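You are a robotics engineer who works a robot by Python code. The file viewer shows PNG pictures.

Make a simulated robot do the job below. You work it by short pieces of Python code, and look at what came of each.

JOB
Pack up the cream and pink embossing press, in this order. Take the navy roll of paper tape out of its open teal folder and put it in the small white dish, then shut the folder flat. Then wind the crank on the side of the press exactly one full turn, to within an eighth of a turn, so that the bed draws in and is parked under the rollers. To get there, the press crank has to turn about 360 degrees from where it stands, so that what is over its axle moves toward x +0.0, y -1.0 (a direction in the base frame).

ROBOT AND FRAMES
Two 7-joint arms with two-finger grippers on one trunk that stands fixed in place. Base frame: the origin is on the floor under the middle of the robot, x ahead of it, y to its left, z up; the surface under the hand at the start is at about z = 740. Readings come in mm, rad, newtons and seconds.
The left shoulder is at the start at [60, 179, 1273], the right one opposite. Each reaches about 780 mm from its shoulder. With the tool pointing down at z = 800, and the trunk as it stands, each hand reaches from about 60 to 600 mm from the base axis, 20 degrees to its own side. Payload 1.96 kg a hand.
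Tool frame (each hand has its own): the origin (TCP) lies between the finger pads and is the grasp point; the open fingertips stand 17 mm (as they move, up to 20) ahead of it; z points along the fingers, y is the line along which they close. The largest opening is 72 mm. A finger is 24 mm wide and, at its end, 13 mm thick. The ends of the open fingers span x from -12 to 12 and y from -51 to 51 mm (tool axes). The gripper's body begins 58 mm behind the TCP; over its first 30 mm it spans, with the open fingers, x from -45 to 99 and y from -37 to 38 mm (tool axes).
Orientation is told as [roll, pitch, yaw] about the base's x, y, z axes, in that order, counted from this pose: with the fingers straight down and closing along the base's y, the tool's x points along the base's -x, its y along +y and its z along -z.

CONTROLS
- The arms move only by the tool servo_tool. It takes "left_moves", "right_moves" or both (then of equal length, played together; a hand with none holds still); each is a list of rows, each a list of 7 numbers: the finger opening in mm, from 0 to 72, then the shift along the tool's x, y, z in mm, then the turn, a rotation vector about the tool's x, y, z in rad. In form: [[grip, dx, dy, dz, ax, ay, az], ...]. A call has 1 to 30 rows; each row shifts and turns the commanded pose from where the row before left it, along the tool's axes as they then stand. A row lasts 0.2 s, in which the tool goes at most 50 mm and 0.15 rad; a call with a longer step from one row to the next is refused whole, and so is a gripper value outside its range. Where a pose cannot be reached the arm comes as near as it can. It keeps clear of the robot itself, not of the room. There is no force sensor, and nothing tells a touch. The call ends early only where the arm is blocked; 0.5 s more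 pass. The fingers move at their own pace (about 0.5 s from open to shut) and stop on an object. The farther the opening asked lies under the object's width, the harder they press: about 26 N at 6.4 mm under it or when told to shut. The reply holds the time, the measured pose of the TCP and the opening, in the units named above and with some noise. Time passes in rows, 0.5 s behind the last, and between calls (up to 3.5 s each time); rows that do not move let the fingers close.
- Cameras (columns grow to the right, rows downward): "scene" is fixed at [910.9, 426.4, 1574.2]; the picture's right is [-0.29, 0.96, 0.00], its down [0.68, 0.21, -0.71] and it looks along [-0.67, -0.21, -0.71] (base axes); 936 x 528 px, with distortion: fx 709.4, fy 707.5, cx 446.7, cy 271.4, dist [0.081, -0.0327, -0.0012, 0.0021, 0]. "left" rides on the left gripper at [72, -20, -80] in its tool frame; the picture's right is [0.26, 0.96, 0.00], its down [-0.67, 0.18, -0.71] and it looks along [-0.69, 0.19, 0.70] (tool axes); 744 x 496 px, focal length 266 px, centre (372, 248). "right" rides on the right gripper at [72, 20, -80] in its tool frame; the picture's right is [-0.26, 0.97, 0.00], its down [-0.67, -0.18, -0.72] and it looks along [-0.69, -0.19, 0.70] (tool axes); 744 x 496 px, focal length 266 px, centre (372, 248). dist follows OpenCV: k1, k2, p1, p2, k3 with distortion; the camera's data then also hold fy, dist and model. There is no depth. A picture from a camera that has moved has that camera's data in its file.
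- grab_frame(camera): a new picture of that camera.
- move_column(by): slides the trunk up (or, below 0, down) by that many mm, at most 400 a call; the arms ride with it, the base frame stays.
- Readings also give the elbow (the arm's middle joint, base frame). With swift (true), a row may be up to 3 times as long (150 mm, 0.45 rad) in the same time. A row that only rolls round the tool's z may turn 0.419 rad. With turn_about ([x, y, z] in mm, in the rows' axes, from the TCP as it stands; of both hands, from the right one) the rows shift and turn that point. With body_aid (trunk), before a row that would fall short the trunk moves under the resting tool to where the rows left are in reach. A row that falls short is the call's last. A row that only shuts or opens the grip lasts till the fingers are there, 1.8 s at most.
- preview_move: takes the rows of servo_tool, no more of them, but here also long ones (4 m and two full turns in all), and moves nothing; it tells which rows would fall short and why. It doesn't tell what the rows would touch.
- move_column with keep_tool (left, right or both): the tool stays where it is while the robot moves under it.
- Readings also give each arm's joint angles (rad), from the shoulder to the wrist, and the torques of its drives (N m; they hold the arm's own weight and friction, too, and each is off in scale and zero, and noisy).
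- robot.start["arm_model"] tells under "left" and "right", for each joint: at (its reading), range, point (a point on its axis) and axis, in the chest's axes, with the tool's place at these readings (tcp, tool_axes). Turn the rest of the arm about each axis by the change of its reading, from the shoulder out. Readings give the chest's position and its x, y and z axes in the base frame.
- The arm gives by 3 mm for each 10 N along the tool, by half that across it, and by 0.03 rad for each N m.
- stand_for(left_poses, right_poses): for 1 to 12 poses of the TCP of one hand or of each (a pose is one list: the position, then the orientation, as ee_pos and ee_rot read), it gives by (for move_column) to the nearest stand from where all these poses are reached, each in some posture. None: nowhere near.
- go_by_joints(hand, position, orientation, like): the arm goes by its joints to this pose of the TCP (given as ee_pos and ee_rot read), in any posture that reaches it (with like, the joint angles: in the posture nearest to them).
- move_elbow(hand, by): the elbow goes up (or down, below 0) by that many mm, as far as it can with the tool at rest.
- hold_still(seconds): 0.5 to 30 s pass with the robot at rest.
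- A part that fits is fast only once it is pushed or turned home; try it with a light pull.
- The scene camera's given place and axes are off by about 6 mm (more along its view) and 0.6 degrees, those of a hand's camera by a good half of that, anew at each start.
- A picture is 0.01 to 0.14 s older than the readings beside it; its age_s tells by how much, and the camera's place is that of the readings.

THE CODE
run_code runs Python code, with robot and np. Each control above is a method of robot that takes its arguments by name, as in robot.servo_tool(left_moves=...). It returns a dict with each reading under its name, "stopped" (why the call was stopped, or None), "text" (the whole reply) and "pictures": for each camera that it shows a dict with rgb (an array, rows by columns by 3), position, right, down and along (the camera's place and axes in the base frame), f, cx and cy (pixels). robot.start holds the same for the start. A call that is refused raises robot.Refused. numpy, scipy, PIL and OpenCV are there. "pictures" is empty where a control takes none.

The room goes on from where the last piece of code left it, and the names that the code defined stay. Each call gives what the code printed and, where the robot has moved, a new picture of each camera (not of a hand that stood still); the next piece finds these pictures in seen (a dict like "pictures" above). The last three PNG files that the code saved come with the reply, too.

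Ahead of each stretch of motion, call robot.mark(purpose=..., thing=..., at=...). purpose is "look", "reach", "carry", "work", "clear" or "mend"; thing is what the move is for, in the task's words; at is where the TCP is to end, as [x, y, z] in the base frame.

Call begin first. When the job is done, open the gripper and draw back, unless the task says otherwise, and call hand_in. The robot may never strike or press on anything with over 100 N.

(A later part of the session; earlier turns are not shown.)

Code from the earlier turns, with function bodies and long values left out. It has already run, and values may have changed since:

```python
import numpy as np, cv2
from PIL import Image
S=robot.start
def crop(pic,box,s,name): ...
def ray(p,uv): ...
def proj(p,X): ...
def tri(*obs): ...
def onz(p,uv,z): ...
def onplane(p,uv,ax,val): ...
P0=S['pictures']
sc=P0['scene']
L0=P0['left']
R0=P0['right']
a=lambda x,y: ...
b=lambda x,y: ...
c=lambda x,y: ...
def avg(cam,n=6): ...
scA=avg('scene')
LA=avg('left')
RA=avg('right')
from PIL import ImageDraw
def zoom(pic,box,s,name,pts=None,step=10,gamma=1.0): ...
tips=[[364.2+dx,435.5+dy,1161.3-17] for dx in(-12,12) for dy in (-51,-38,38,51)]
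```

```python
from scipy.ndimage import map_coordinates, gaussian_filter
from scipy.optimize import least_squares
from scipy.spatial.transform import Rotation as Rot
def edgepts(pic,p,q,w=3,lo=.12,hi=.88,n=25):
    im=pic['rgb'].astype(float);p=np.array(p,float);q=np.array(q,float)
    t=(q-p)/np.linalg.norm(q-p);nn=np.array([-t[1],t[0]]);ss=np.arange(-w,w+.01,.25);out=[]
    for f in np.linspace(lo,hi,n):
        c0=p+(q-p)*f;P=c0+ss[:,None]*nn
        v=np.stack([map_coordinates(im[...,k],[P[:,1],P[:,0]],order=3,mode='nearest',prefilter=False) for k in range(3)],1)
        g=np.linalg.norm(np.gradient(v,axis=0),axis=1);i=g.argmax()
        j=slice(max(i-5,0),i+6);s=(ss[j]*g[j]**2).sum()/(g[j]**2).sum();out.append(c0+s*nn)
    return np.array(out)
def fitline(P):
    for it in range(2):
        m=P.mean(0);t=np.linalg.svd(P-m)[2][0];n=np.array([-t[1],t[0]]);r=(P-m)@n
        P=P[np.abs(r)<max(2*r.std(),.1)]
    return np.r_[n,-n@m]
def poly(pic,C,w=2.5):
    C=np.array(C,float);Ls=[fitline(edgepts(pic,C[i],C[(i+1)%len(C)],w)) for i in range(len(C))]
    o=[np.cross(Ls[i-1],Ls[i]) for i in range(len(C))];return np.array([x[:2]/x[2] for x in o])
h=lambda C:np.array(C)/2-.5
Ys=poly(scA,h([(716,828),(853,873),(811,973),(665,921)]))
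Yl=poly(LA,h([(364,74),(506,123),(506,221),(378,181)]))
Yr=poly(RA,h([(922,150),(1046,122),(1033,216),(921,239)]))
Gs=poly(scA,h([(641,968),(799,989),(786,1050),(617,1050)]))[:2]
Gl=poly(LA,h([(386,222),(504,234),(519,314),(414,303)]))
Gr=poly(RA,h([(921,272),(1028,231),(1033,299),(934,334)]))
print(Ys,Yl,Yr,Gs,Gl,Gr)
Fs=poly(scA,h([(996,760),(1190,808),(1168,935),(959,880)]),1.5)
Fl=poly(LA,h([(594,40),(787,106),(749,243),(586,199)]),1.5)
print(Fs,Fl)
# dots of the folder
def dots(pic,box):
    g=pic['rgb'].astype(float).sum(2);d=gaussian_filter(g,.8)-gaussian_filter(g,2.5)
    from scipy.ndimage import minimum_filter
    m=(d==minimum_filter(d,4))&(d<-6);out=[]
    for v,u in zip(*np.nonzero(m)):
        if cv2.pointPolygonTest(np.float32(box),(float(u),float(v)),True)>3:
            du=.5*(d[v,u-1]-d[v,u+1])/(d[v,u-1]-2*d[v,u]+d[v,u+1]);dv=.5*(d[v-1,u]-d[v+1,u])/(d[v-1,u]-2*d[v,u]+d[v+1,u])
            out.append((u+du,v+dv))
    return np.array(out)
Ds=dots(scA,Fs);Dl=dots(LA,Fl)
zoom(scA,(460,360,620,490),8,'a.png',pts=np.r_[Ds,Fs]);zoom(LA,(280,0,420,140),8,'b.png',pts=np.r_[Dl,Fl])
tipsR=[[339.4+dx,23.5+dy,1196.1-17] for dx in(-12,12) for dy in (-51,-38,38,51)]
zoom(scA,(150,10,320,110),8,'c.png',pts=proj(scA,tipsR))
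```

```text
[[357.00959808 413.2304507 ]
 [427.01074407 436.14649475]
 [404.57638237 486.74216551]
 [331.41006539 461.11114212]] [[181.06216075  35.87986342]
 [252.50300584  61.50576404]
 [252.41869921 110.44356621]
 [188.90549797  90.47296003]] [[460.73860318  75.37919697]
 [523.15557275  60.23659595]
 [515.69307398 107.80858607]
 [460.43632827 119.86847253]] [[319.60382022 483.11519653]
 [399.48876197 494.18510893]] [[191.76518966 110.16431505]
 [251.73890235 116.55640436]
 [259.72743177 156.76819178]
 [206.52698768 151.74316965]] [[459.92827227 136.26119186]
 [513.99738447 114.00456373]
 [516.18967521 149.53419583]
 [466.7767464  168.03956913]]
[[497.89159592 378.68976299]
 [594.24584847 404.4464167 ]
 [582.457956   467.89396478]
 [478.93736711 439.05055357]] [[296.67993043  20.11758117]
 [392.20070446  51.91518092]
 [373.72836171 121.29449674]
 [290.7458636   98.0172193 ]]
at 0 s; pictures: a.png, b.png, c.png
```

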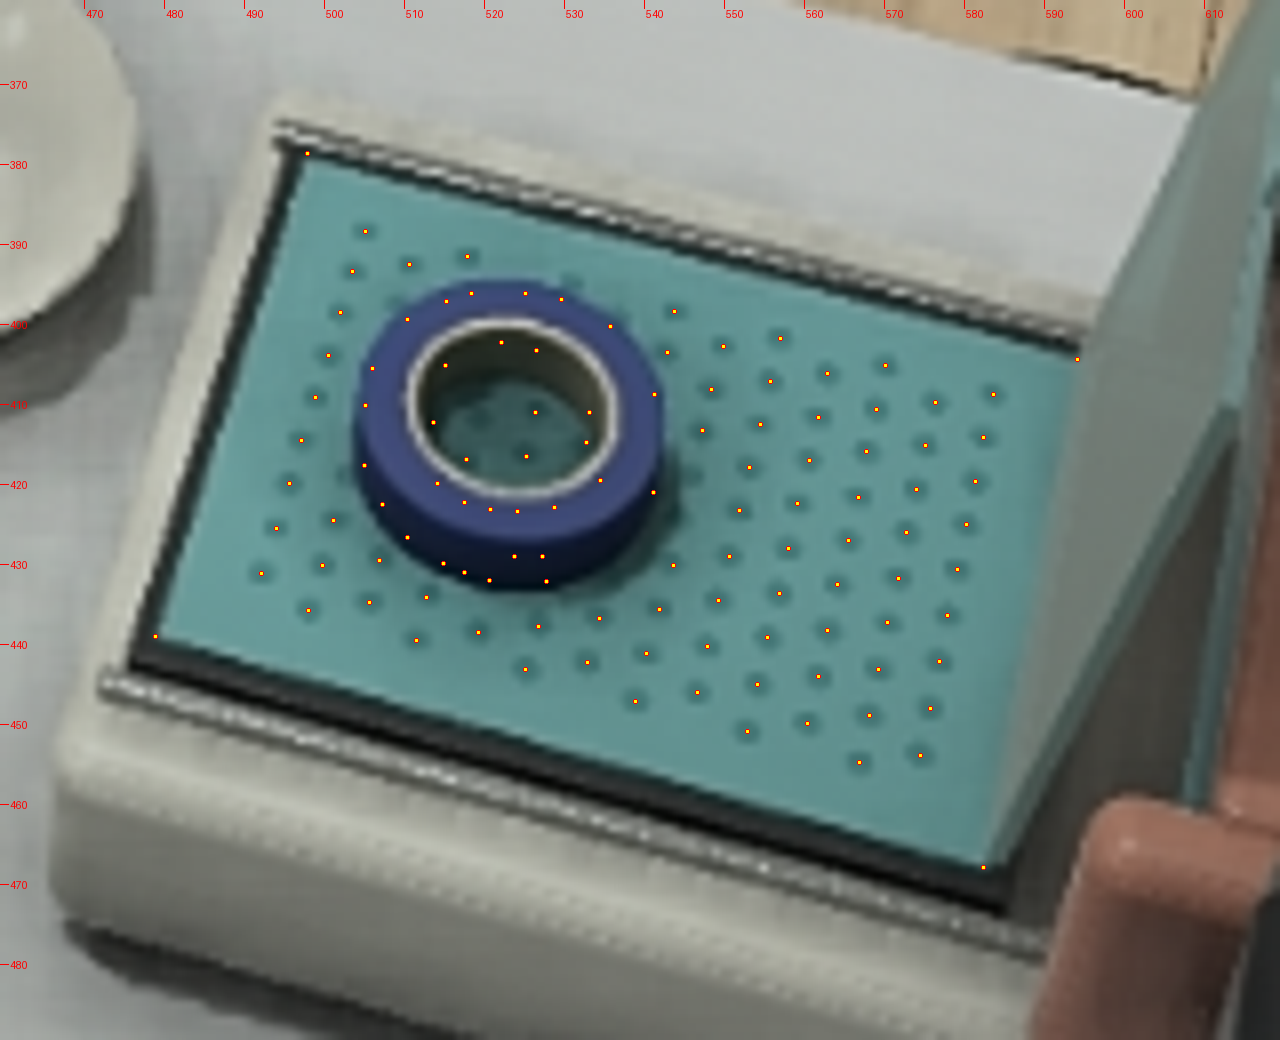

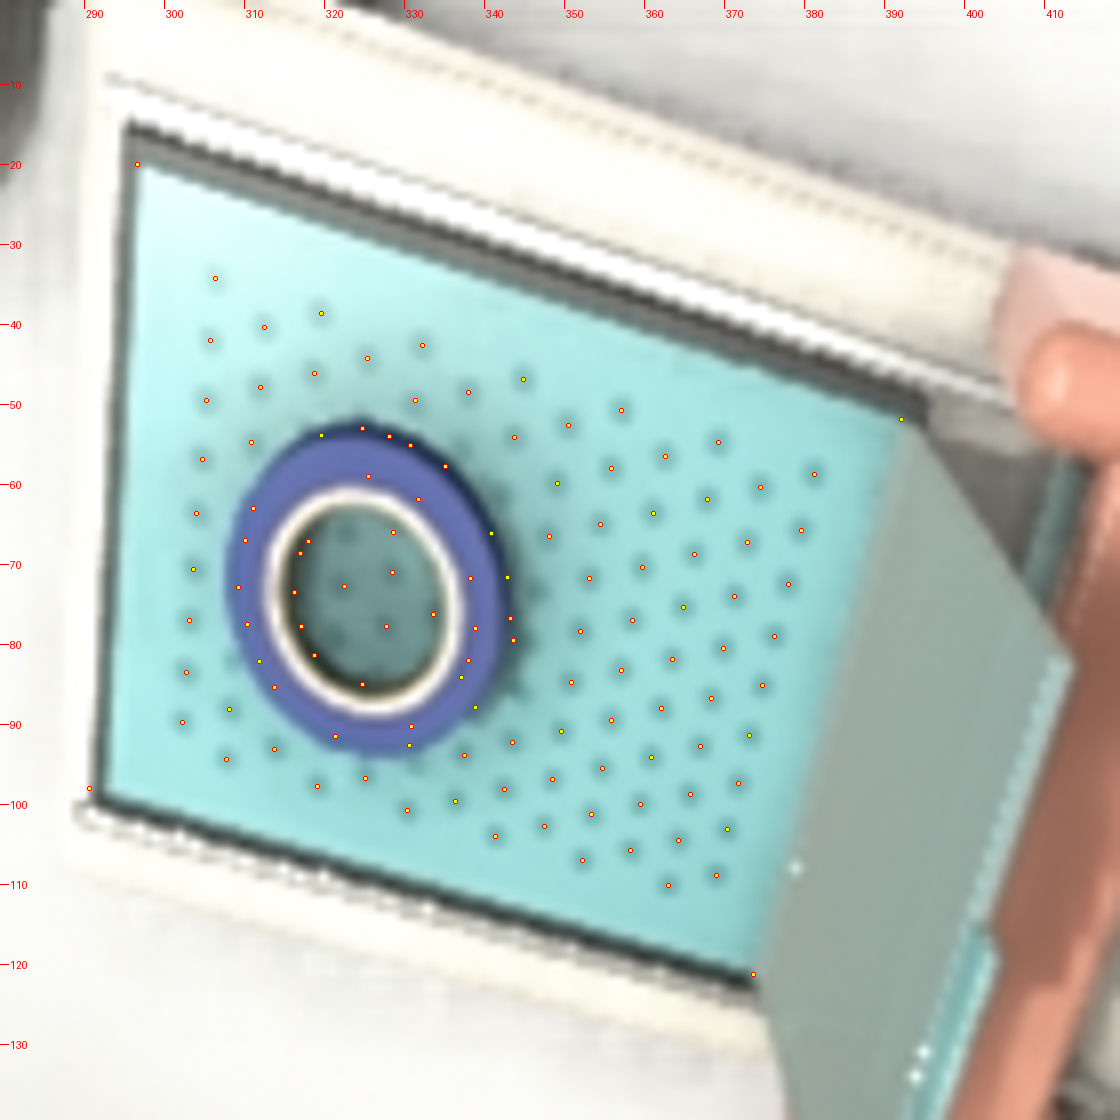

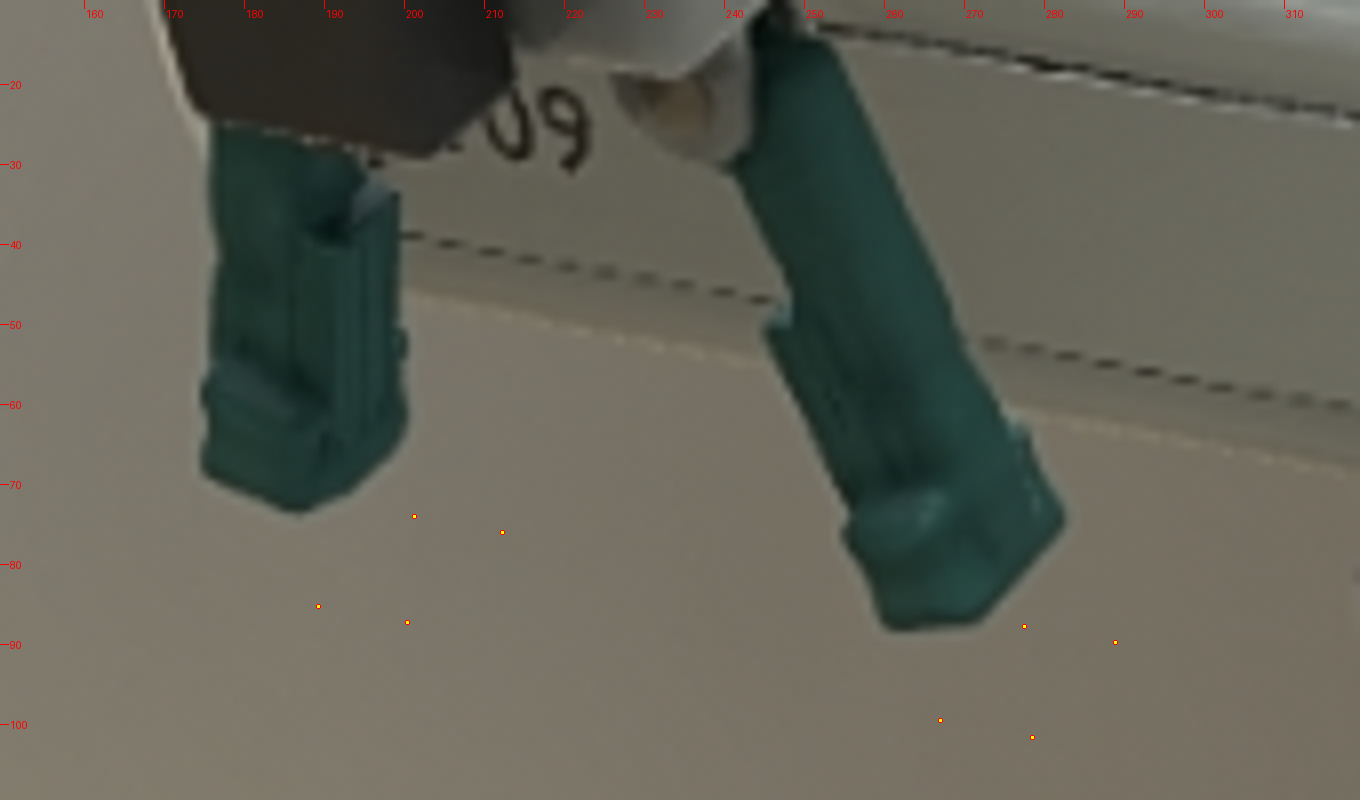

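```python
def near(D,p): return D[np.linalg.norm(D-np.array(p),axis=1).argmin()]
def Rtool(rpy): return Rot.from_euler('xyz',rpy).as_matrix()@np.diag([-1.,1,-1])
def adj(p,e):
    q=dict(p);B=np.stack([p['right'],p['down'],p['along']],1);u,_,vt=np.linalg.svd(B);B=u@vt
    q['position']=np.array(p['position'])+B@e[:3];B2=B@Rot.from_rotvec(e[3:]).as_matrix()
    q['right'],q['down'],q['along']=B2.T;return q
CAM={'sc':(scA,'scene'),'L0':(LA,'left'),'R0':(RA,'right')}
# tracks: name -> (plane tag, [(cam,uv,sigma)])
TR={}
for i in range(4): TR['Y%d'%i]=('tab',[('sc',Ys[i],.5),('L0',Yl[i],.5),('R0',Yr[i],.5)])
for i in range(4): TR['G%d'%i]=('tab',([('sc',Gs[i],.6)] if i<2 else [])+[('L0',Gl[i],.6),('R0',Gr[i],.6)])
for i,(s_,l_) in enumerate([((505,388),(306,34)),((492,431),(302,90)),((583.5,409),(381,59)),((574.5,454),(369,109)),((567,455),(363,110)),((525,443),(330,101)),((544,398),(345,47))]):
    TR['D%d'%i]=('fold',[('sc',near(Ds,s_),.3),('L0',near(Dl,l_),.3)])
TR['F3']=('fold',[('sc',Fs[3],.7),('L0',(292.4,98.6),.7),('R0',(480+548/5-.5,335/5-.5),.7)])
TR['ink1']=(None,[('L0',h((675,359)),.8),('R0',h((1203,268)),.8)])
TR['lampbtn']=(None,[('L0',h((247,389)),.8),('R0',h((802,469)),.8)])
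TR['stamp']=(None,[('L0',h((611,499)),.8),('R0',h((1146,440)),.8)])
TR['pen']=(None,[('L0',h((709,614)),.8),('R0',h((1205,540)),.8)])
TR['ruler']=('tab',[('L0',h((747,659)),1.),('R0',h((1246,581)),1.)])
TR['mag']=('tab',[('L0',h((335,500)),1.),('R0',h((843,540)),1.)])
KN=[]
for pos,rot,uvs in [(S['left_ee_pos'],S['left_ee_rot'],[(573,195),(665,213.5)]),(S['right_ee_pos'],S['right_ee_rot'],[(186.5,73.3),(261,88)])]:
    for sg,uv in zip((-1,1),uvs): KN.append(('sc',np.array(pos)+Rtool(rot)@[-9,sg*38,17],uv,2.0))
def bundle(verbose=True):
    names=list(TR);mounts=['scene','left','right'];cams=list(CAM)
    X0=np.array([tri(*[(CAM[c][0],uv) for c,uv,s in TR[n][1]])[0] for n in names])
    def unpack(x):
        E={m:x[6*i:6*i+6] for i,m in enumerate(mounts)};k=18
        J={c:x[k+6*i:k+6*i+6] for i,c in enumerate(cams)};k+=6*len(cams)
        return E,J,dict(tab=x[k],fold=x[k+1]),x[k+2:].reshape(-1,3)
    def res(x):
        E,J,Z,X=unpack(x);C={c:adj(p,E[m]+J[c]) for c,(p,m) in CAM.items()};r=[]
        for m in mounts: r+=list(E[m]/(np.r_[[4,4,6],[.007]*3] if m=='scene' else np.r_[[2.3]*3,[.004]*3]))
        for c in cams: r+=list(J[c]/(np.r_[[.01]*3,[1e-5]*3] if CAM[c][1]=='scene' else np.r_[[.5]*3,[.0015]*3]))
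        for n,P in zip(names,X):
            for c,uv,s in TR[n][1]: r+=list((proj(C[c],P)[0]-uv)/s)
            if TR[n][0]: r.append((P[2]-Z[TR[n][0]])/.4)
        for c,P,uv,s in KN: r+=list((proj(C[c],P)[0]-uv)/s)
        r.append((Z['tab']-740)/5)
        return np.array(r)
    x0=np.r_[np.zeros(18+6*len(cams)),740,803,X0.ravel()]
    o=least_squares(res,x0,loss='soft_l1',f_scale=2,x_scale='jac');E,J,Z,X=unpack(o.x)
    C={c:adj(p,E[m]+J[c]) for c,(p,m) in CAM.items()}
    if verbose:
        print('cost',o.cost,Z);[print(m,E[m].round(4)) for m in mounts]
        for n,P in zip(names,X): print(n,P.round(1),[(proj(C[c],P)[0]-uv).round(1).tolist() for c,uv,s in TR[n][1]])
        for c,P,uv,s in KN: print((proj(C[c],P)[0]-uv).round(1))
    return E,C,Z,dict(zip(names,X))
np.set_printoptions(suppress=True,linewidth=160)
E,C,Z,XP=bundle()
sc,L0,R0=C['sc'],C['L0'],C['R0']
print('tape top',tri(a(495,363),b(503,299),c(822,90)))
print('fold near -y',tri(a(318,480),b(372,398),c(548,335)))
print('fold far -y',tri(a(392,239),b(388,80)))
print('hinge +x',tri(a(735,590),b(698,487),c(1058,197)))
print('hinge -x',tri(a(778,337),b(775,212)))
print('lid top +x',tri(a(858,367),b(747,650)))
print('lid top -x',tri(a(900,100),b(853,330)))
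print('handle end',tri((sc,(620,512.5)),(L0,(385,195))))
print('handle root',tri((sc,(626,469.5)),(L0,(393,173))))
print('tab', tri(a(897,163),b(816,468)),tri(a(880,255),b(783,575)))
```

```text
cost 14.39076137507109 {'tab': np.float64(741.2261210996412), 'fold': np.float64(799.0515317325935)}
scene [ 4.6592 -1.1018 10.0212 -0.01    0.0051 -0.008 ]
left [ 0.8752  0.3007 -2.6585  0.0013  0.0003  0.0015]
right [ 0.2629  0.2808 -0.7898  0.0004 -0.0003  0.0017]
Y0 [424.1 160.9 741.2] [[-0.1, 0.2], [-0.1, -0.0], [0.2, -0.1]]
Y1 [429.2 262.1 741.3] [[-0.4, 0.1], [0.3, -0.2], [0.1, -0.1]]
Y2 [505.  258.2 741.2] [[-0.1, -0.1], [0.0, 0.1], [0.1, 0.0]]
Y3 [499.9 157.1 741.2] [[0.1, -0.0], [0.0, 0.0], [-0.2, 0.1]]
G0 [532.1 155.4 741.2] [[0.1, 0.0], [-0.0, -0.0], [-0.0, 0.0]]
G1 [516.1 256.  741.2] [[0.3, -0.1], [-0.3, 0.1], [-0.1, 0.2]]
G2 [591.5 267.9 741.2] [[-0.1, 0.0], [0.1, -0.0]]
G3 [607.9 167.6 741.2] [[-0.1, 0.0], [0.1, -0.0]]
D0 [364.1 348.9 799.1] [[0.0, 0.1], [-0.0, -0.0]]
D1 [430.9 348.8 799. ] [[0.1, 0.0], [-0.1, -0.0]]
D2 [363.9 450.9 799.1] [[-0.1, -0.0], [0.1, 0.0]]
D3 [430.6 450.9 799. ] [[-0.0, -0.1], [0.0, 0.1]]
D4 [434.8 442.5 799. ] [[-0.0, -0.0], [0.1, 0.0]]
D5 [434.8 391.4 799.1] [[0.0, 0.0], [-0.0, -0.0]]
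D6 [364.  400.  799.1] [[0.0, 0.0], [-0.0, -0.0]]
F3 [446.6 335.8 799.1] [[-0.2, 0.0], [0.2, -0.0], [0.0, -0.0]]
ink1 [598.3 424.8 745.1] [[-0.0, 0.0], [-0.0, -0.0]]
lampbtn [742.3  -8.4 763. ] [[-0.0, 0.2], [-0.1, -0.3]]
stamp [763.7 383.2 805.4] [[0.0, -0.2], [0.0, 0.1]]
pen [1072.1  565.7  745. ] [[-0.0, 0.0], [-0.0, -0.0]]
ruler [1218.1  672.9  741.2] [[-0.1, 0.3], [0.0, -0.2]]
mag [930.6  21.  741.2] [[0.5, -0.5], [-0.4, 0.4]]
[ 5.9 -0.3]
[-2.1 -2.7]
[4.  0.8]
[-2.8 -0.6]
tape top (array([399. , 380. , 813.8]), [0.5, 0.4, 0.4])
fold near -y (array([447., 336., 799.]), [0.3, 0.4, 0.3])
fold far -y (array([352.6, 335.5, 798.5]), [0.2, 0.2])
hinge +x (array([446.1, 463.3, 801.7]), [0.3, 0.9, 0.7])
hinge -x (array([352.8, 463.3, 800.1]), [1.1, 1.1])
lid top +x (array([445.7, 478.3, 925.8]), [0.2, 0.2])
lid top -x (array([353.2, 477.6, 927.4]), [0.4, 0.4])
handle end (array([527.8, 504. , 873.1]), [0.1, 0.1])
handle root (array([482.3, 502.7, 880.6]), [0.4, 0.4])
tab (array([384.5, 478.5, 937.5]), [0.0, 0.0]) (array([415.5, 478.9, 936. ]), [0.7, 0.7])
at 0 s; pictures: none, as the robot has not moved
```

```python
KN=[]
for pos,rot,uvs in [(S['left_ee_pos'],S['left_ee_rot'],[(573,195),(665,213.5)]),(S['right_ee_pos'],S['right_ee_rot'],[(186.5,73.3),(261,88)])]:
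    for sg,uv in zip((-1,1),uvs): KN.append(('sc',np.array(pos)+Rtool(rot)@[-9,sg*41.5,17],uv,1.5))
E,C,Z,XP=bundle(False);print(E,Z)
sc,L0,R0=C['sc'],C['L0'],C['R0']
def circ(c,r,n=60,a0=0,a1=2*np.pi):
    t=np.linspace(a0,a1,n);return np.c_[c[0]+r*np.cos(t),c[1]+r*np.sin(t),np.full(n,c[2])]
def fitcirc_pts(obs,x0):
    def res(x):
        r=[]
        for p,uvs in obs:
            for uv in uvs:
                o,d=ray(p,uv);P=o+d*(x[2]-o[2])/d[2];r.append(np.hypot(*(P[:2]-x[:2]))-x[3])
        return r
    o=least_squares(res,x0);return o.x.round(1),np.round(o.fun,1)
A=lambda L:[a(*p)[1] for p in L];B=lambda L:[b(*p)[1] for p in L];Cc=lambda L:[c(*p)[1] for p in L]
dish,r=fitcirc_pts([(sc,A([(45,230),(180,123),(309,235),(170,340),(80,305),(270,300),(85,150),(270,155)])),(L0,B([(50,0),(100,90),(210,135),(290,100),(318,20)])),(R0,Cc([(100,20),(125,130),(205,182),(320,130),(420,10)]))],[340,255,770,48]);print('dish',dish,r)
tape,r=fitcirc_pts([(sc,[(504.3,410),(523,394.5),(542.3,411),(524,427)]),(L0,[(307.7,71),(324,53.7),(342,77),(327,94)])],[399,380,814,25]);print('tape',tape,r)
print('socket top',[tri((sc,h(s_)),(R0,h(r_))) for s_,r_ in [((673,603),(852,52))]])
print('socket base',onz(sc,h((657,690)),741),onz(sc,h((826,729)),741),onz(sc,h((851,660)),741),onz(R0,h((803,45)),741))
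print('cheek near top',tri((sc,(600.5,465)),(L0,(380.5,147))),tri((sc,(644,477)),(L0,(410,153.5))))
print('cheek far top',tri(a(1020,265),b(985,235)))
print('press body corner',onz(sc,(468,475),741),onz(sc,(560,502),741),onz(sc,(623,521),741))
zoom(sc,(320,270,560,450),6,'a.png',pts=np.r_[proj(sc,circ(dish,dish[3])),proj(sc,circ(tape,tape[3],30)),proj(sc,circ([*tape[:2],799],tape[3],30))])
zoom(R0,(380,0,680,100),5,'b.png',pts=np.r_[proj(R0,circ(dish,dish[3])),proj(R0,circ(tape,tape[3],30))])
zoom(R0,(660,10,744,130),9,'c.png',gamma=.7)
```

```text
{'scene': array([ 5.65701354, -1.41460127,  8.41866827, -0.01037999,  0.00513447, -0.00873435]), 'left': array([ 1.89870599,  0.60167423, -3.06788708,  0.00116246,  0.00107106,  0.00168715]), 'right': array([ 0.53960241,  0.25322468, -1.11946076,  0.00056448,  0.00042395,  0.0017895 ])} {'tab': np.float64(740.6935876160268), 'fold': np.float64(798.7913450856548)}
dish [344.4 259.7 761.9  45.8] [-0.7 -0.4  0.6  0.4 -0.1 -1.8  0.3  0.1 -1.4  3.  -0.1  0.7  0.9  0.6 -0.8  0.3 -1.5 -0.2]
tape [399.2 381.1 813.3  23.7] [ 0.   0.1 -0.2  0.  -0.3  0.2 -0.1  0.2]
socket top [(array([326.5,  98.9, 844.5]), [0.9, 0.9])]
socket base [326.9  75.9 741. ] [322.9 206.5 741. ] [256.2 203.2 741. ] [327.  75. 741.]
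cheek near top (array([463.8, 480.3, 845.2]), [0.7, 0.7]) (array([462.5, 528.1, 843.5]), [0.5, 0.5])
cheek far top (array([334.7, 527. , 843. ]), [1.1, 1.1])
press body corner [466.1 330.8 741. ] [466.  448.4 741. ] [466.3 524.6 741. ]
at 0 s; pictures: a.png, b.png, c.png
```

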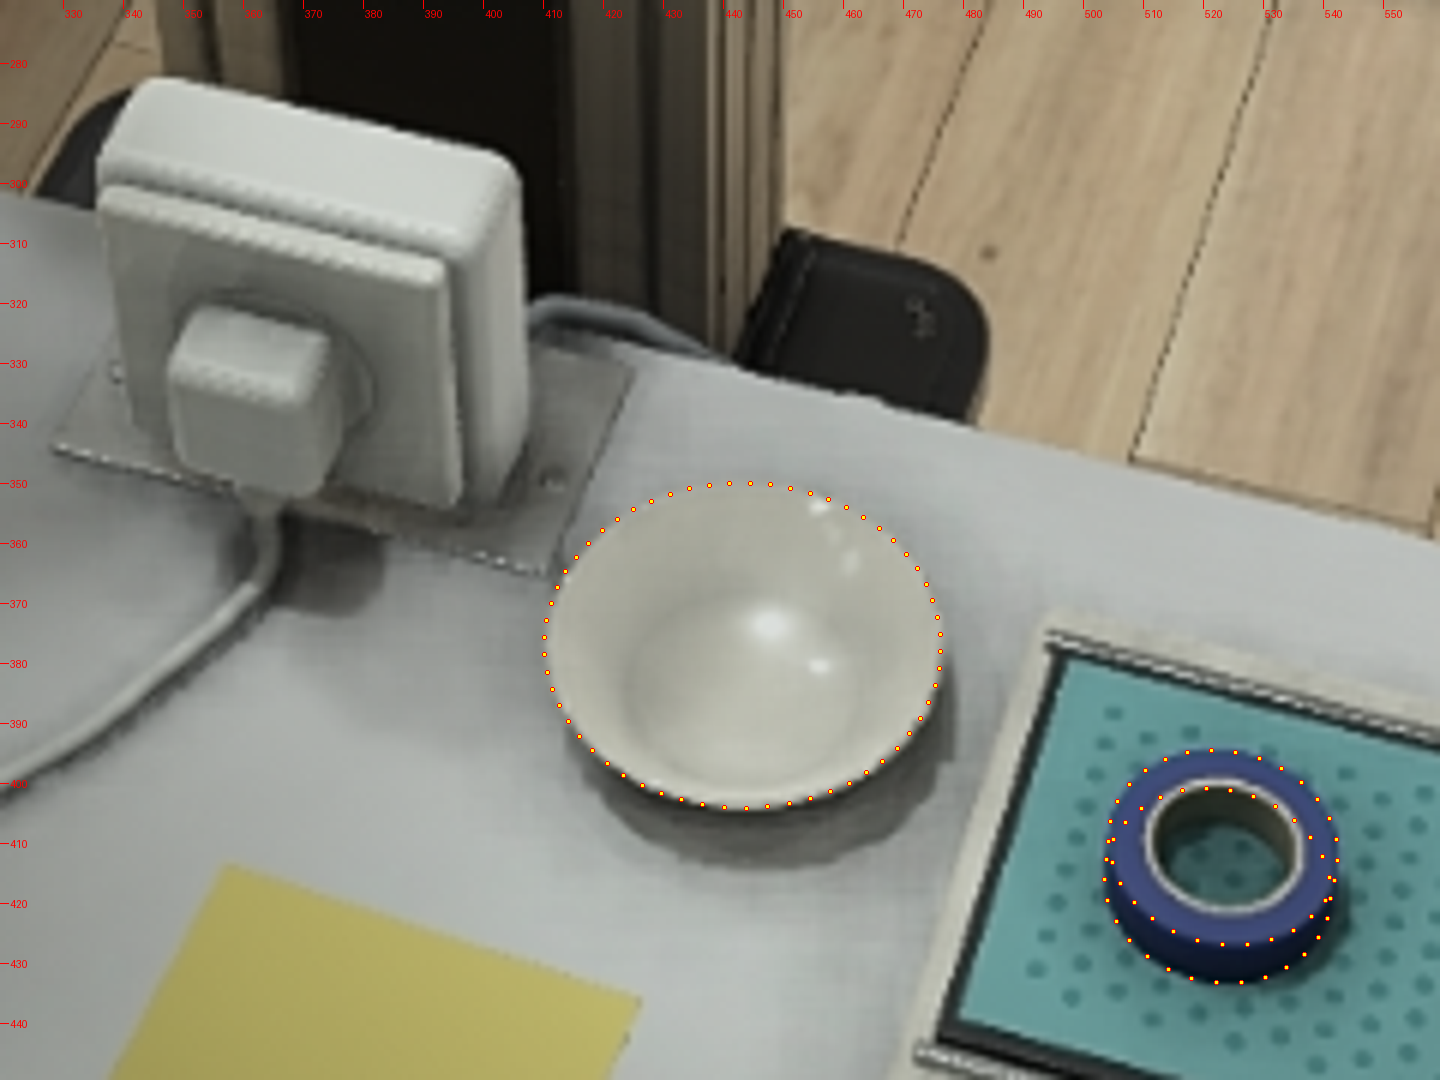

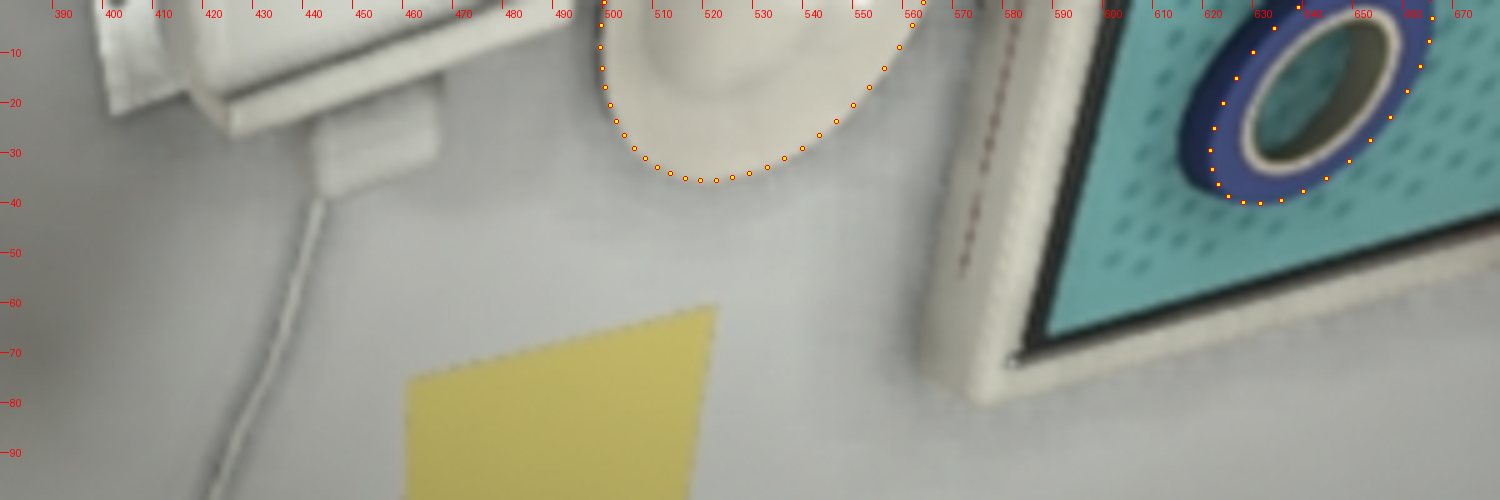

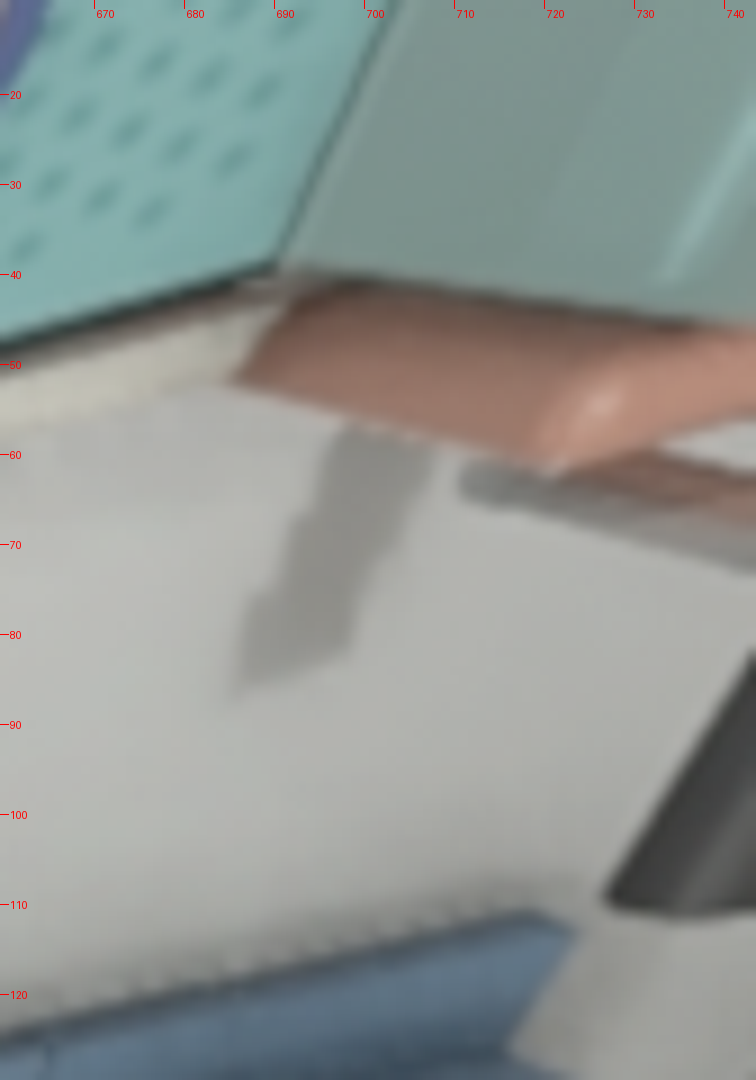

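```python
AM=S['arm_model']['left'];q_at=np.array(AM['at']);LIM=np.array(AM['range']);PT=np.array(AM['point']);AX=np.array(AM['axis']);AX/=np.linalg.norm(AX,axis=1)[:,None]
CH0=np.array(S['chest position']);CR=np.array(S['chest axes']).T
def fk(q,dz=0,pts=False):
    R=np.eye(3);t=np.zeros(3);P=[];Ax=[]
    for i in range(7):
        P.append(R@PT[i]+t);Ax.append(R@AX[i])
        Ri=Rot.from_rotvec(AX[i]*(q[i]-q_at[i])).as_matrix();t=R@(PT[i]-Ri@PT[i])+t;R=R@Ri
    ch=CH0+[0,0,dz]
    p=CR@(R@np.array(AM['tcp'])+t)+ch;Rt=CR@R@np.array(AM['tool_axes']).T
    if pts: return p,Rt,np.array(P)@CR.T+ch,np.array(Ax)@CR.T
    return p,Rt
def ik(p,R,q0,dz=0,it=80):
    q=np.array(q0,float)
    for k in range(it):
        pp,Rt,P,Ax=fk(q,dz,True);e=np.r_[(p-pp)/200,Rot.from_matrix(R@Rt.T).as_rotvec()]
        if np.abs(e).max()<2e-4:break
        J=np.r_[np.cross(Ax,pp-P).T/200,Ax.T]
        for rep in range(3):
            dq=J.T@np.linalg.solve(J@J.T+1e-3*np.eye(6),e)
            bad=((q<=LIM[:,0]+.021)&(dq<0))|((q>=LIM[:,1]-.021)&(dq>0))
            if not bad.any():break
            J[:,bad]=0
        q=np.clip(q+dq*min(1,.3/np.abs(dq).max()),LIM[:,0]+.02,LIM[:,1]-.02)
    return q,np.abs(e).max()*200
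def Rab(a,b,flip=True):
    a,b=np.radians([a,b]);z=np.array([-np.sin(b),np.cos(b)*np.sin(a),-np.cos(b)*np.cos(a)])
    y=np.array([0,np.cos(a),np.sin(a)])*(-1 if flip else 1);return np.stack([np.cross(y,z),y,z],1)
def rpy(R): return Rot.from_matrix(R@np.diag([-1.,1,-1])).as_euler('xyz')
print(fk(S['left_joint angles']))
rng=np.random.default_rng(0)
for dz in (-150,-250):
  for a_,b_ in ((45,10),(60,15)):
    print('dz',dz,a_,b_)
    for k in range(14):
        q0=np.r_[.5,.9,rng.uniform(-.5,.5),.9,rng.uniform(-2.5,2.5),rng.uniform(-1.5,.9),rng.uniform(-3,3)]
        q,e=ik(np.array([512,504,873.]),Rab(a_,b_),q0,dz)
        if e<.2:
            qs=[q];es=[]
            for th in np.radians(np.arange(15,361,15)):
                qq,e=ik(np.array([512,504-55*np.sin(th),818+55*np.cos(th)]),Rab(a_,b_),qs[-1],dz);qs.append(qq);es.append(e)
            qs=np.array(qs);print(qs.min(0).round(2),qs.max(0).round(2),round(max(es),1))
```

```text
(array([ 363.12297952,  433.28595064, 1162.21263819]), array([[-1.00000163, -0.00044835, -0.00016523],
       [-0.00045172,  1.00000144,  0.00034925],
       [ 0.00016535,  0.00034962, -1.00000324]]))
dz -150 45 10
[ 0.05  1.23 -0.41  0.59 -0.81  0.86 -2.98] [ 0.41  1.67 -0.16  1.15 -0.54  0.94 -2.82] 1.3
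[ 0.5   1.25  0.36  0.57  1.72 -1.2   0.23] [ 0.63  1.67  0.4   1.15  1.76 -1.1   0.56] 0.0
[ 0.17  1.21 -0.31  0.59 -0.81  0.93 -2.98] [ 0.41  1.66 -0.16  1.15 -0.63  0.94 -2.72] 1.3
[ 0.69  1.45  0.87  0.57  1.19 -1.49  0.21] [ 0.86  1.77  0.95  1.15  1.26 -1.25  0.54] 0.0
[-0.24  1.49 -1.04  0.57 -2.84 -0.91 -0.27] [ 0.18  1.82 -0.98  1.15 -2.82 -0.83 -0.06] 0.0
[-0.25  1.43 -1.28  0.57  0.12  0.82  2.75] [ 0.15  1.9  -0.89  1.15  0.63  0.94  2.98] 0.0
[ 0.67  1.39  0.76  0.57  1.31 -1.43  0.22] [ 0.81  1.75  0.83  1.15  1.37 -1.22  0.56] 0.0
[ 0.35  1.2   0.11  0.57  1.99 -1.07  0.2 ] [ 0.52  1.65  0.13  1.15  2.02 -1.03  0.52] 0.0
[-0.05  1.3  -0.6   0.57  2.82 -0.91 -0.01] [ 0.29  1.7  -0.57  1.15  2.84 -0.82  0.21] 0.0
[ 0.17  1.21 -0.31  0.59 -0.81  0.93 -2.98] [ 0.41  1.66 -0.16  1.15 -0.63  0.94 -2.72] 1.3
[ 0.32  1.2   0.06  0.57  2.05 -1.04  0.19] [ 0.5   1.65  0.08  1.15  2.08 -1.01  0.51] 0.0
[-0.05  1.3  -0.6   0.57  2.82 -0.91 -0.01] [ 0.29  1.7  -0.57  1.15  2.84 -0.82  0.21] 0.0
[-0.31  1.64 -1.31  0.57 -2.51 -0.95 -0.42] [ 0.14  1.9  -1.22  1.15 -2.46 -0.89 -0.17] 0.0
dz -150 60 15
[ 0.31  1.36  0.16  0.05  1.59 -1.38  0.18] [ 0.53  2.02  0.37  0.99  1.82 -1.27  0.64] 12.7
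[ 0.23  1.35 -0.01  0.05  1.78 -1.32  0.18] [ 0.46  2.02  0.18  0.99  1.99 -1.22  0.61] 12.4
[ 0.01  1.4  -0.51  0.05  2.43 -1.31  0.17] [ 0.4   2.02 -0.42  0.99  2.51 -1.05  0.49] 10.0
[-0.13  1.51 -0.81  0.05  2.83 -1.31  0.16] [ 0.39  2.03 -0.73  0.99  2.84 -0.99  0.37] 8.8
[ 0.11  1.37 -0.26  0.05  2.1  -1.31  0.17] [ 0.42  2.02 -0.12  0.99  2.24 -1.13  0.56] 11.3
[ 0.08  1.37 -0.31  0.05  2.19 -1.31  0.17] [ 0.41  2.02 -0.21  0.99  2.31 -1.11  0.54] 11.0
dz -250 45 10
[-0.32  1.29 -1.11  0.94 -2.84 -0.92 -0.42] [ 0.03  1.54 -1.04  1.29 -2.79 -0.83 -0.24] 0.0
[-0.26  1.18 -1.    0.94  0.02  0.82  2.8 ] [ 0.06  1.49 -0.9   1.29  0.19  0.9   2.98] 0.0
[-0.28  1.23 -1.01  0.94  0.16  0.82  2.79] [ 0.06  1.49 -0.94  1.29  0.2   0.9   2.98] 0.0
[ 0.79  1.18  0.81  0.94  1.36 -1.53  0.21] [ 0.88  1.43  0.93  1.29  1.46 -1.34  0.5 ] 0.0
[ 0.89  1.34  1.07  0.94  1.11 -1.69  0.17] [ 0.97  1.55  1.19  1.29  1.21 -1.46  0.46] 0.0
[ 0.41  0.96  0.17  0.94  1.97 -1.18  0.17] [ 0.57  1.28  0.22  1.29  2.03 -1.06  0.46] 0.0
[ 0.41  0.96  0.16  0.94  1.98 -1.17  0.16] [ 0.57  1.28  0.21  1.29  2.04 -1.06  0.46] 0.0
[ 0.3   0.95  0.    0.94  2.13 -1.1   0.13] [ 0.49  1.27  0.04  1.29  2.18 -1.    0.41] 0.0
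[-0.32  1.3  -1.12  0.94  0.31  0.84  2.72] [ 0.03  1.54 -1.05  1.29  0.36  0.92  2.9 ] 0.0
[ 0.34  0.95  0.07  0.94  2.07 -1.13  0.14] [ 0.52  1.27  0.11  1.29  2.12 -1.03  0.43] 0.0
dz -250 60 15
[ 0.18  1.07 -0.1   0.8   2.04 -1.26  0.32] [ 0.37  1.42 -0.07  1.19  2.06 -1.17  0.56] 0.0
[ 0.79  1.48  1.14  0.8   0.8  -1.91  0.26] [ 0.89  1.7   1.24  1.19  0.88 -1.61  0.49] 0.0
[-0.02  1.12 -0.44  0.8   2.37 -1.13  0.24] [ 0.24  1.46 -0.41  1.19  2.39 -1.07  0.46] 0.0
[ 0.55  1.16  0.51  0.8   1.43 -1.58  0.37] [ 0.66  1.48  0.6   1.19  1.51 -1.39  0.62] 0.0
[ 0.41  1.1   0.26  0.8   1.68 -1.44  0.37] [ 0.54  1.44  0.33  1.19  1.74 -1.3   0.62] 0.0
[ 0.32  1.08  0.11  0.8   1.83 -1.36  0.36] [ 0.47  1.42  0.16  1.19  1.87 -1.24  0.6 ] 0.0
at 0 s; pictures: none, as the robot has not moved
```

```python
for x in (478,482,486): print(x,'hub',onplane(sc,(607.7,498.5),0,x),onplane(sc,(611,502.5),0,x),onplane(R0,(711,63),0,x))
print('cheek bottom',onplane(sc,(587.5,502),0,470),onplane(sc,(633,515.5),0,470))
print('blue', tri((L0,h((695,374))),(R0,h((1228,270)))),tri((L0,h((845,405))),(R0,h((1444,226)))),tri((L0,h((682,440))),(R0,h((1203,350)))))
print('lever',tri((L0,h((724,428))),(R0,h((1298,307)))),tri((L0,h((826,448))),(R0,h((1448,279)))))
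print('ink',tri((L0,h((530,326))),(R0,h((1044,305)))),tri((L0,h((659,436))),(R0,h((1173,362)))))
print('wall',onz(L0,h((1150,20)),741),onz(L0,h((900,420)),741))
zoom(L0,(320,160,450,260),9,'a.png');zoom(R0,(580,90,744,200),7,'b.png')
for dz in (-150,-180,-210,-250):
  for (a0,a1,b_) in ((22,45,10),(22,50,12),(30,50,12),(15,45,8)):
    q=np.array([.4,1.1,.15,.9,2.,-1.1,.3]);qs=[];es=[]
    for th in np.radians(np.arange(0,361,15)):
        a_=(a0+a1)/2-(a1-a0)/2*np.sin(th)
        q,e=ik(np.array([513,504-55*np.sin(th),818+55*np.cos(th)]),Rab(a_,b_),q,dz);qs.append(q);es.append(e)
    qs=np.array(qs);print(dz,a0,a1,b_,qs.min(0).round(2),qs.max(0).round(2),round(max(es),1))
```

```text
478 hub [478.  497.7 803.6] [478.  502.6 797. ] [478.  487.7 824.3]
482 hub [482.  497.1 810.8] [482.  501.9 804.2] [482.  496.1 815.7]
486 hub [486.  496.5 818. ] [486.  501.2 811.5] [486.  504.5 807. ]
cheek bottom [470.  478.8 767.8] [470.  531.8 767.7]
blue (array([607.8, 450.1, 746.7]), [1.5, 1.5]) (array([603.3, 618.8, 755.3]), [3.1, 3.1]) (array([698.4, 452.9, 750.1]), [1.6, 1.6])
lever (array([633.4, 489.5, 795.6]), [1.2, 1.2]) (array([631.5, 602.6, 799.9]), [1.7, 1.7])
ink (array([599.3, 279.2, 743.7]), [0.6, 0.6]) (array([705.1, 425.7, 747.6]), [1.0, 1.0])
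wall [247.  702.4 741. ] [611.7 694.6 741. ]
-150 22 45 10 [ 0.5   1.2   0.1   0.54  2.06 -1.07  0.11] [ 0.58  1.65  0.34  1.07  2.25 -1.01  0.2 ] 0.0
-150 22 50 12 [ 0.47  1.23  0.06  0.36  2.03 -1.12  0.09] [ 0.56  1.76  0.34  1.02  2.25 -1.07  0.25] 0.0
-150 30 50 12 [ 0.45  1.22  0.07  0.36  2.01 -1.13  0.16] [ 0.5   1.76  0.27  1.06  2.17 -1.06  0.26] 0.0
-150 15 45 8 [ 0.51  1.18  0.07  0.65  2.05 -1.05 -0.  ] [ 0.65  1.59  0.4   1.07  2.32 -0.96  0.24] 0.0
-180 22 45 10 [ 0.51  1.12  0.1   0.71  2.06 -1.1   0.09] [ 0.59  1.51  0.34  1.11  2.27 -1.01  0.2 ] 0.0
-180 22 50 12 [ 0.47  1.15  0.05  0.63  2.03 -1.15  0.08] [ 0.57  1.56  0.34  1.06  2.28 -1.07  0.25] 0.0
-180 30 50 12 [ 0.47  1.14  0.07  0.64  2.02 -1.14  0.2 ] [ 0.51  1.57  0.27  1.11  2.19 -1.07  0.26] 0.0
-180 15 45 8 [ 0.51  1.11  0.07  0.79  2.06 -1.08 -0.02] [ 0.66  1.46  0.41  1.1   2.34 -0.96  0.23] 0.0
-210 22 45 10 [ 0.52  1.06  0.1   0.82  2.07 -1.14  0.06] [ 0.6   1.4   0.35  1.13  2.29 -1.02  0.19] 0.0
-210 22 50 12 [ 0.48  1.08  0.05  0.77  2.03 -1.19  0.05] [ 0.58  1.44  0.35  1.09  2.3  -1.07  0.25] 0.0
-210 30 50 12 [ 0.47  1.07  0.07  0.77  2.02 -1.17  0.17] [ 0.52  1.44  0.28  1.14  2.21 -1.07  0.26] 0.0
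-210 15 45 8 [ 0.52  1.05  0.08  0.89  2.06 -1.12 -0.04] [ 0.67  1.36  0.41  1.12  2.37 -0.97  0.22] 0.0
-250 22 45 10 [ 0.53  0.98  0.11  0.92  2.08 -1.2   0.02] [ 0.6   1.27  0.36  1.16  2.33 -1.04  0.17] 0.0
-250 22 50 12 [ 0.48  1.    0.06  0.88  2.04 -1.24  0.02] [ 0.59  1.31  0.36  1.11  2.33 -1.09  0.23] 0.0
-250 30 50 12 [ 0.48  0.99  0.08  0.88  2.02 -1.22  0.12] [ 0.53  1.31  0.29  1.17  2.24 -1.09  0.25] 0.0
-250 15 45 8 [ 0.53  0.97  0.09  0.98  2.08 -1.18 -0.07] [ 0.67  1.24  0.42  1.14  2.41 -0.99  0.19] 0.0
at 0 s; pictures: a.png, b.png
```

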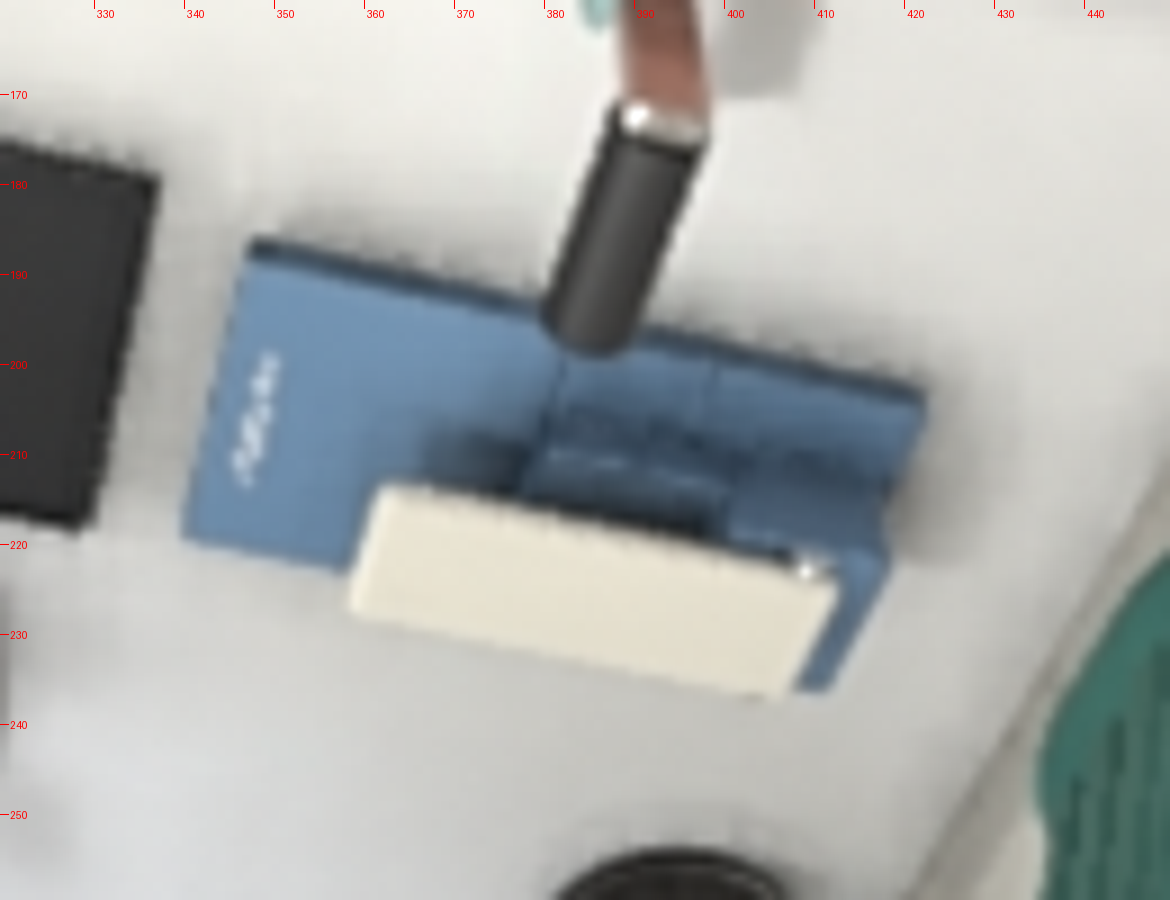

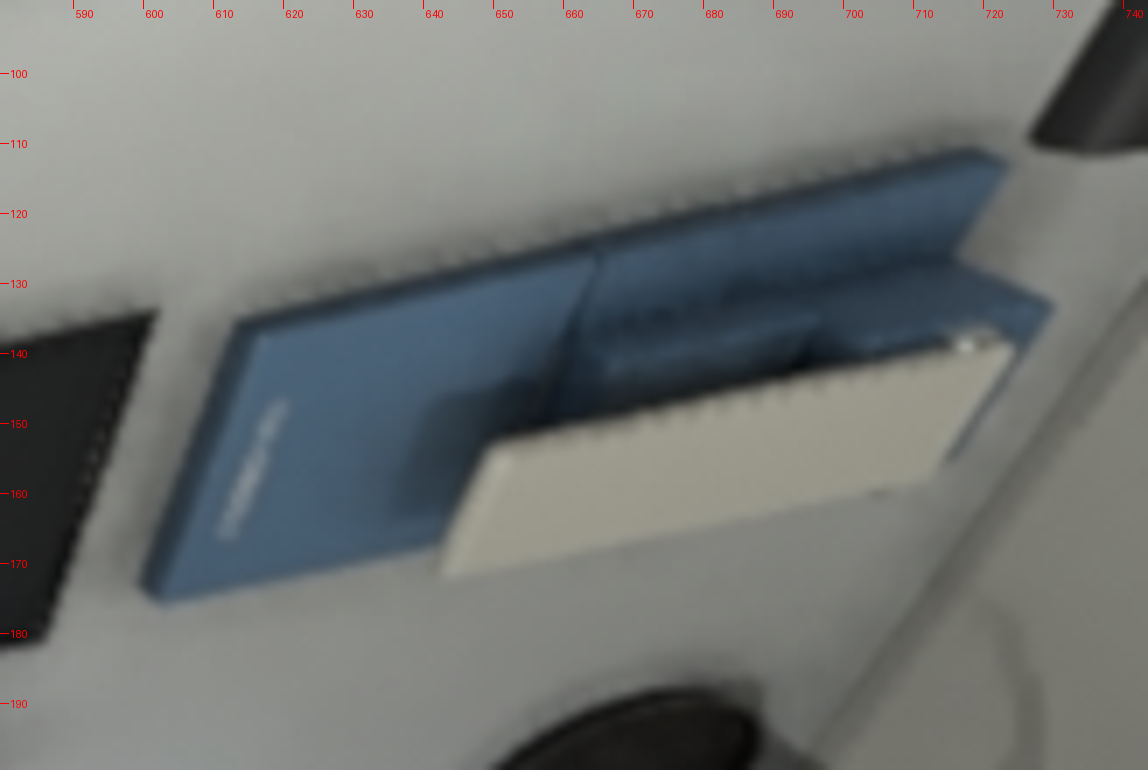

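```python
print(fitcirc_pts([(sc,[(423.7,385),(428,374),(444,368),(462,385)]),(R0,[(506,5),(510,15),(518,18),(532,12),(540,3)])],[344,260,745,28]))
robot.mark(purpose='reach',thing='navy roll of paper tape',at=[399,381,824])
r=robot.move_column(by=-180);print(r['text'])
scB=avg('scene',4);LB=avg('left',4);RB=avg('right',4)
crop(LB,(0,0,744,496),2,'b.png');crop(RB,(372,0,744,248),4,'c.png')
```

```text
(array([342.6, 257.9, 738.9,  28. ]), array([-1.6, -0.6,  0.9, -0.3,  0.3,  1. ,  0.6, -0.1, -0.3]))
time: 2.7
left_ee_pos: [364.6, 436.0, 981.6]
left_ee_rot: [-0.002, 0.003, -0.001]
left_width: 71.9
left_joint angles: [0.674, 0.367, -0.03, 1.868, 0.014, 0.909, -0.71]
left_joint torques: [0.15, -10.9, -0.46, -4.17, -0.14, -0.1, 0.01]
left_elbow: [159.5, 257.9, 1335.0]
right_ee_pos: [339.0, 24.8, 1017.6]
right_ee_rot: [-0.003, 0.003, 0.0]
right_width: 71.9
right_joint angles: [-0.485, 0.129, 0.152, 2.061, -0.024, 0.955, 0.648]
right_joint torques: [0.04, -7.29, 0.54, -4.97, 0.01, 0.02, -0.02]
right_elbow: [116.5, -144.1, 1359.8]
trunk travel left (down, up): [-638.0, 352.0]
chest position: [0.9, 1.6, 1095.5]
chest axes: [[1.0, 0.0, -0.0013], [0.0, 1.0, -0.0013], [0.0013, 0.0013, 1.0]]
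at 3 s; pictures: scene, right, left, b.png, c.png
```

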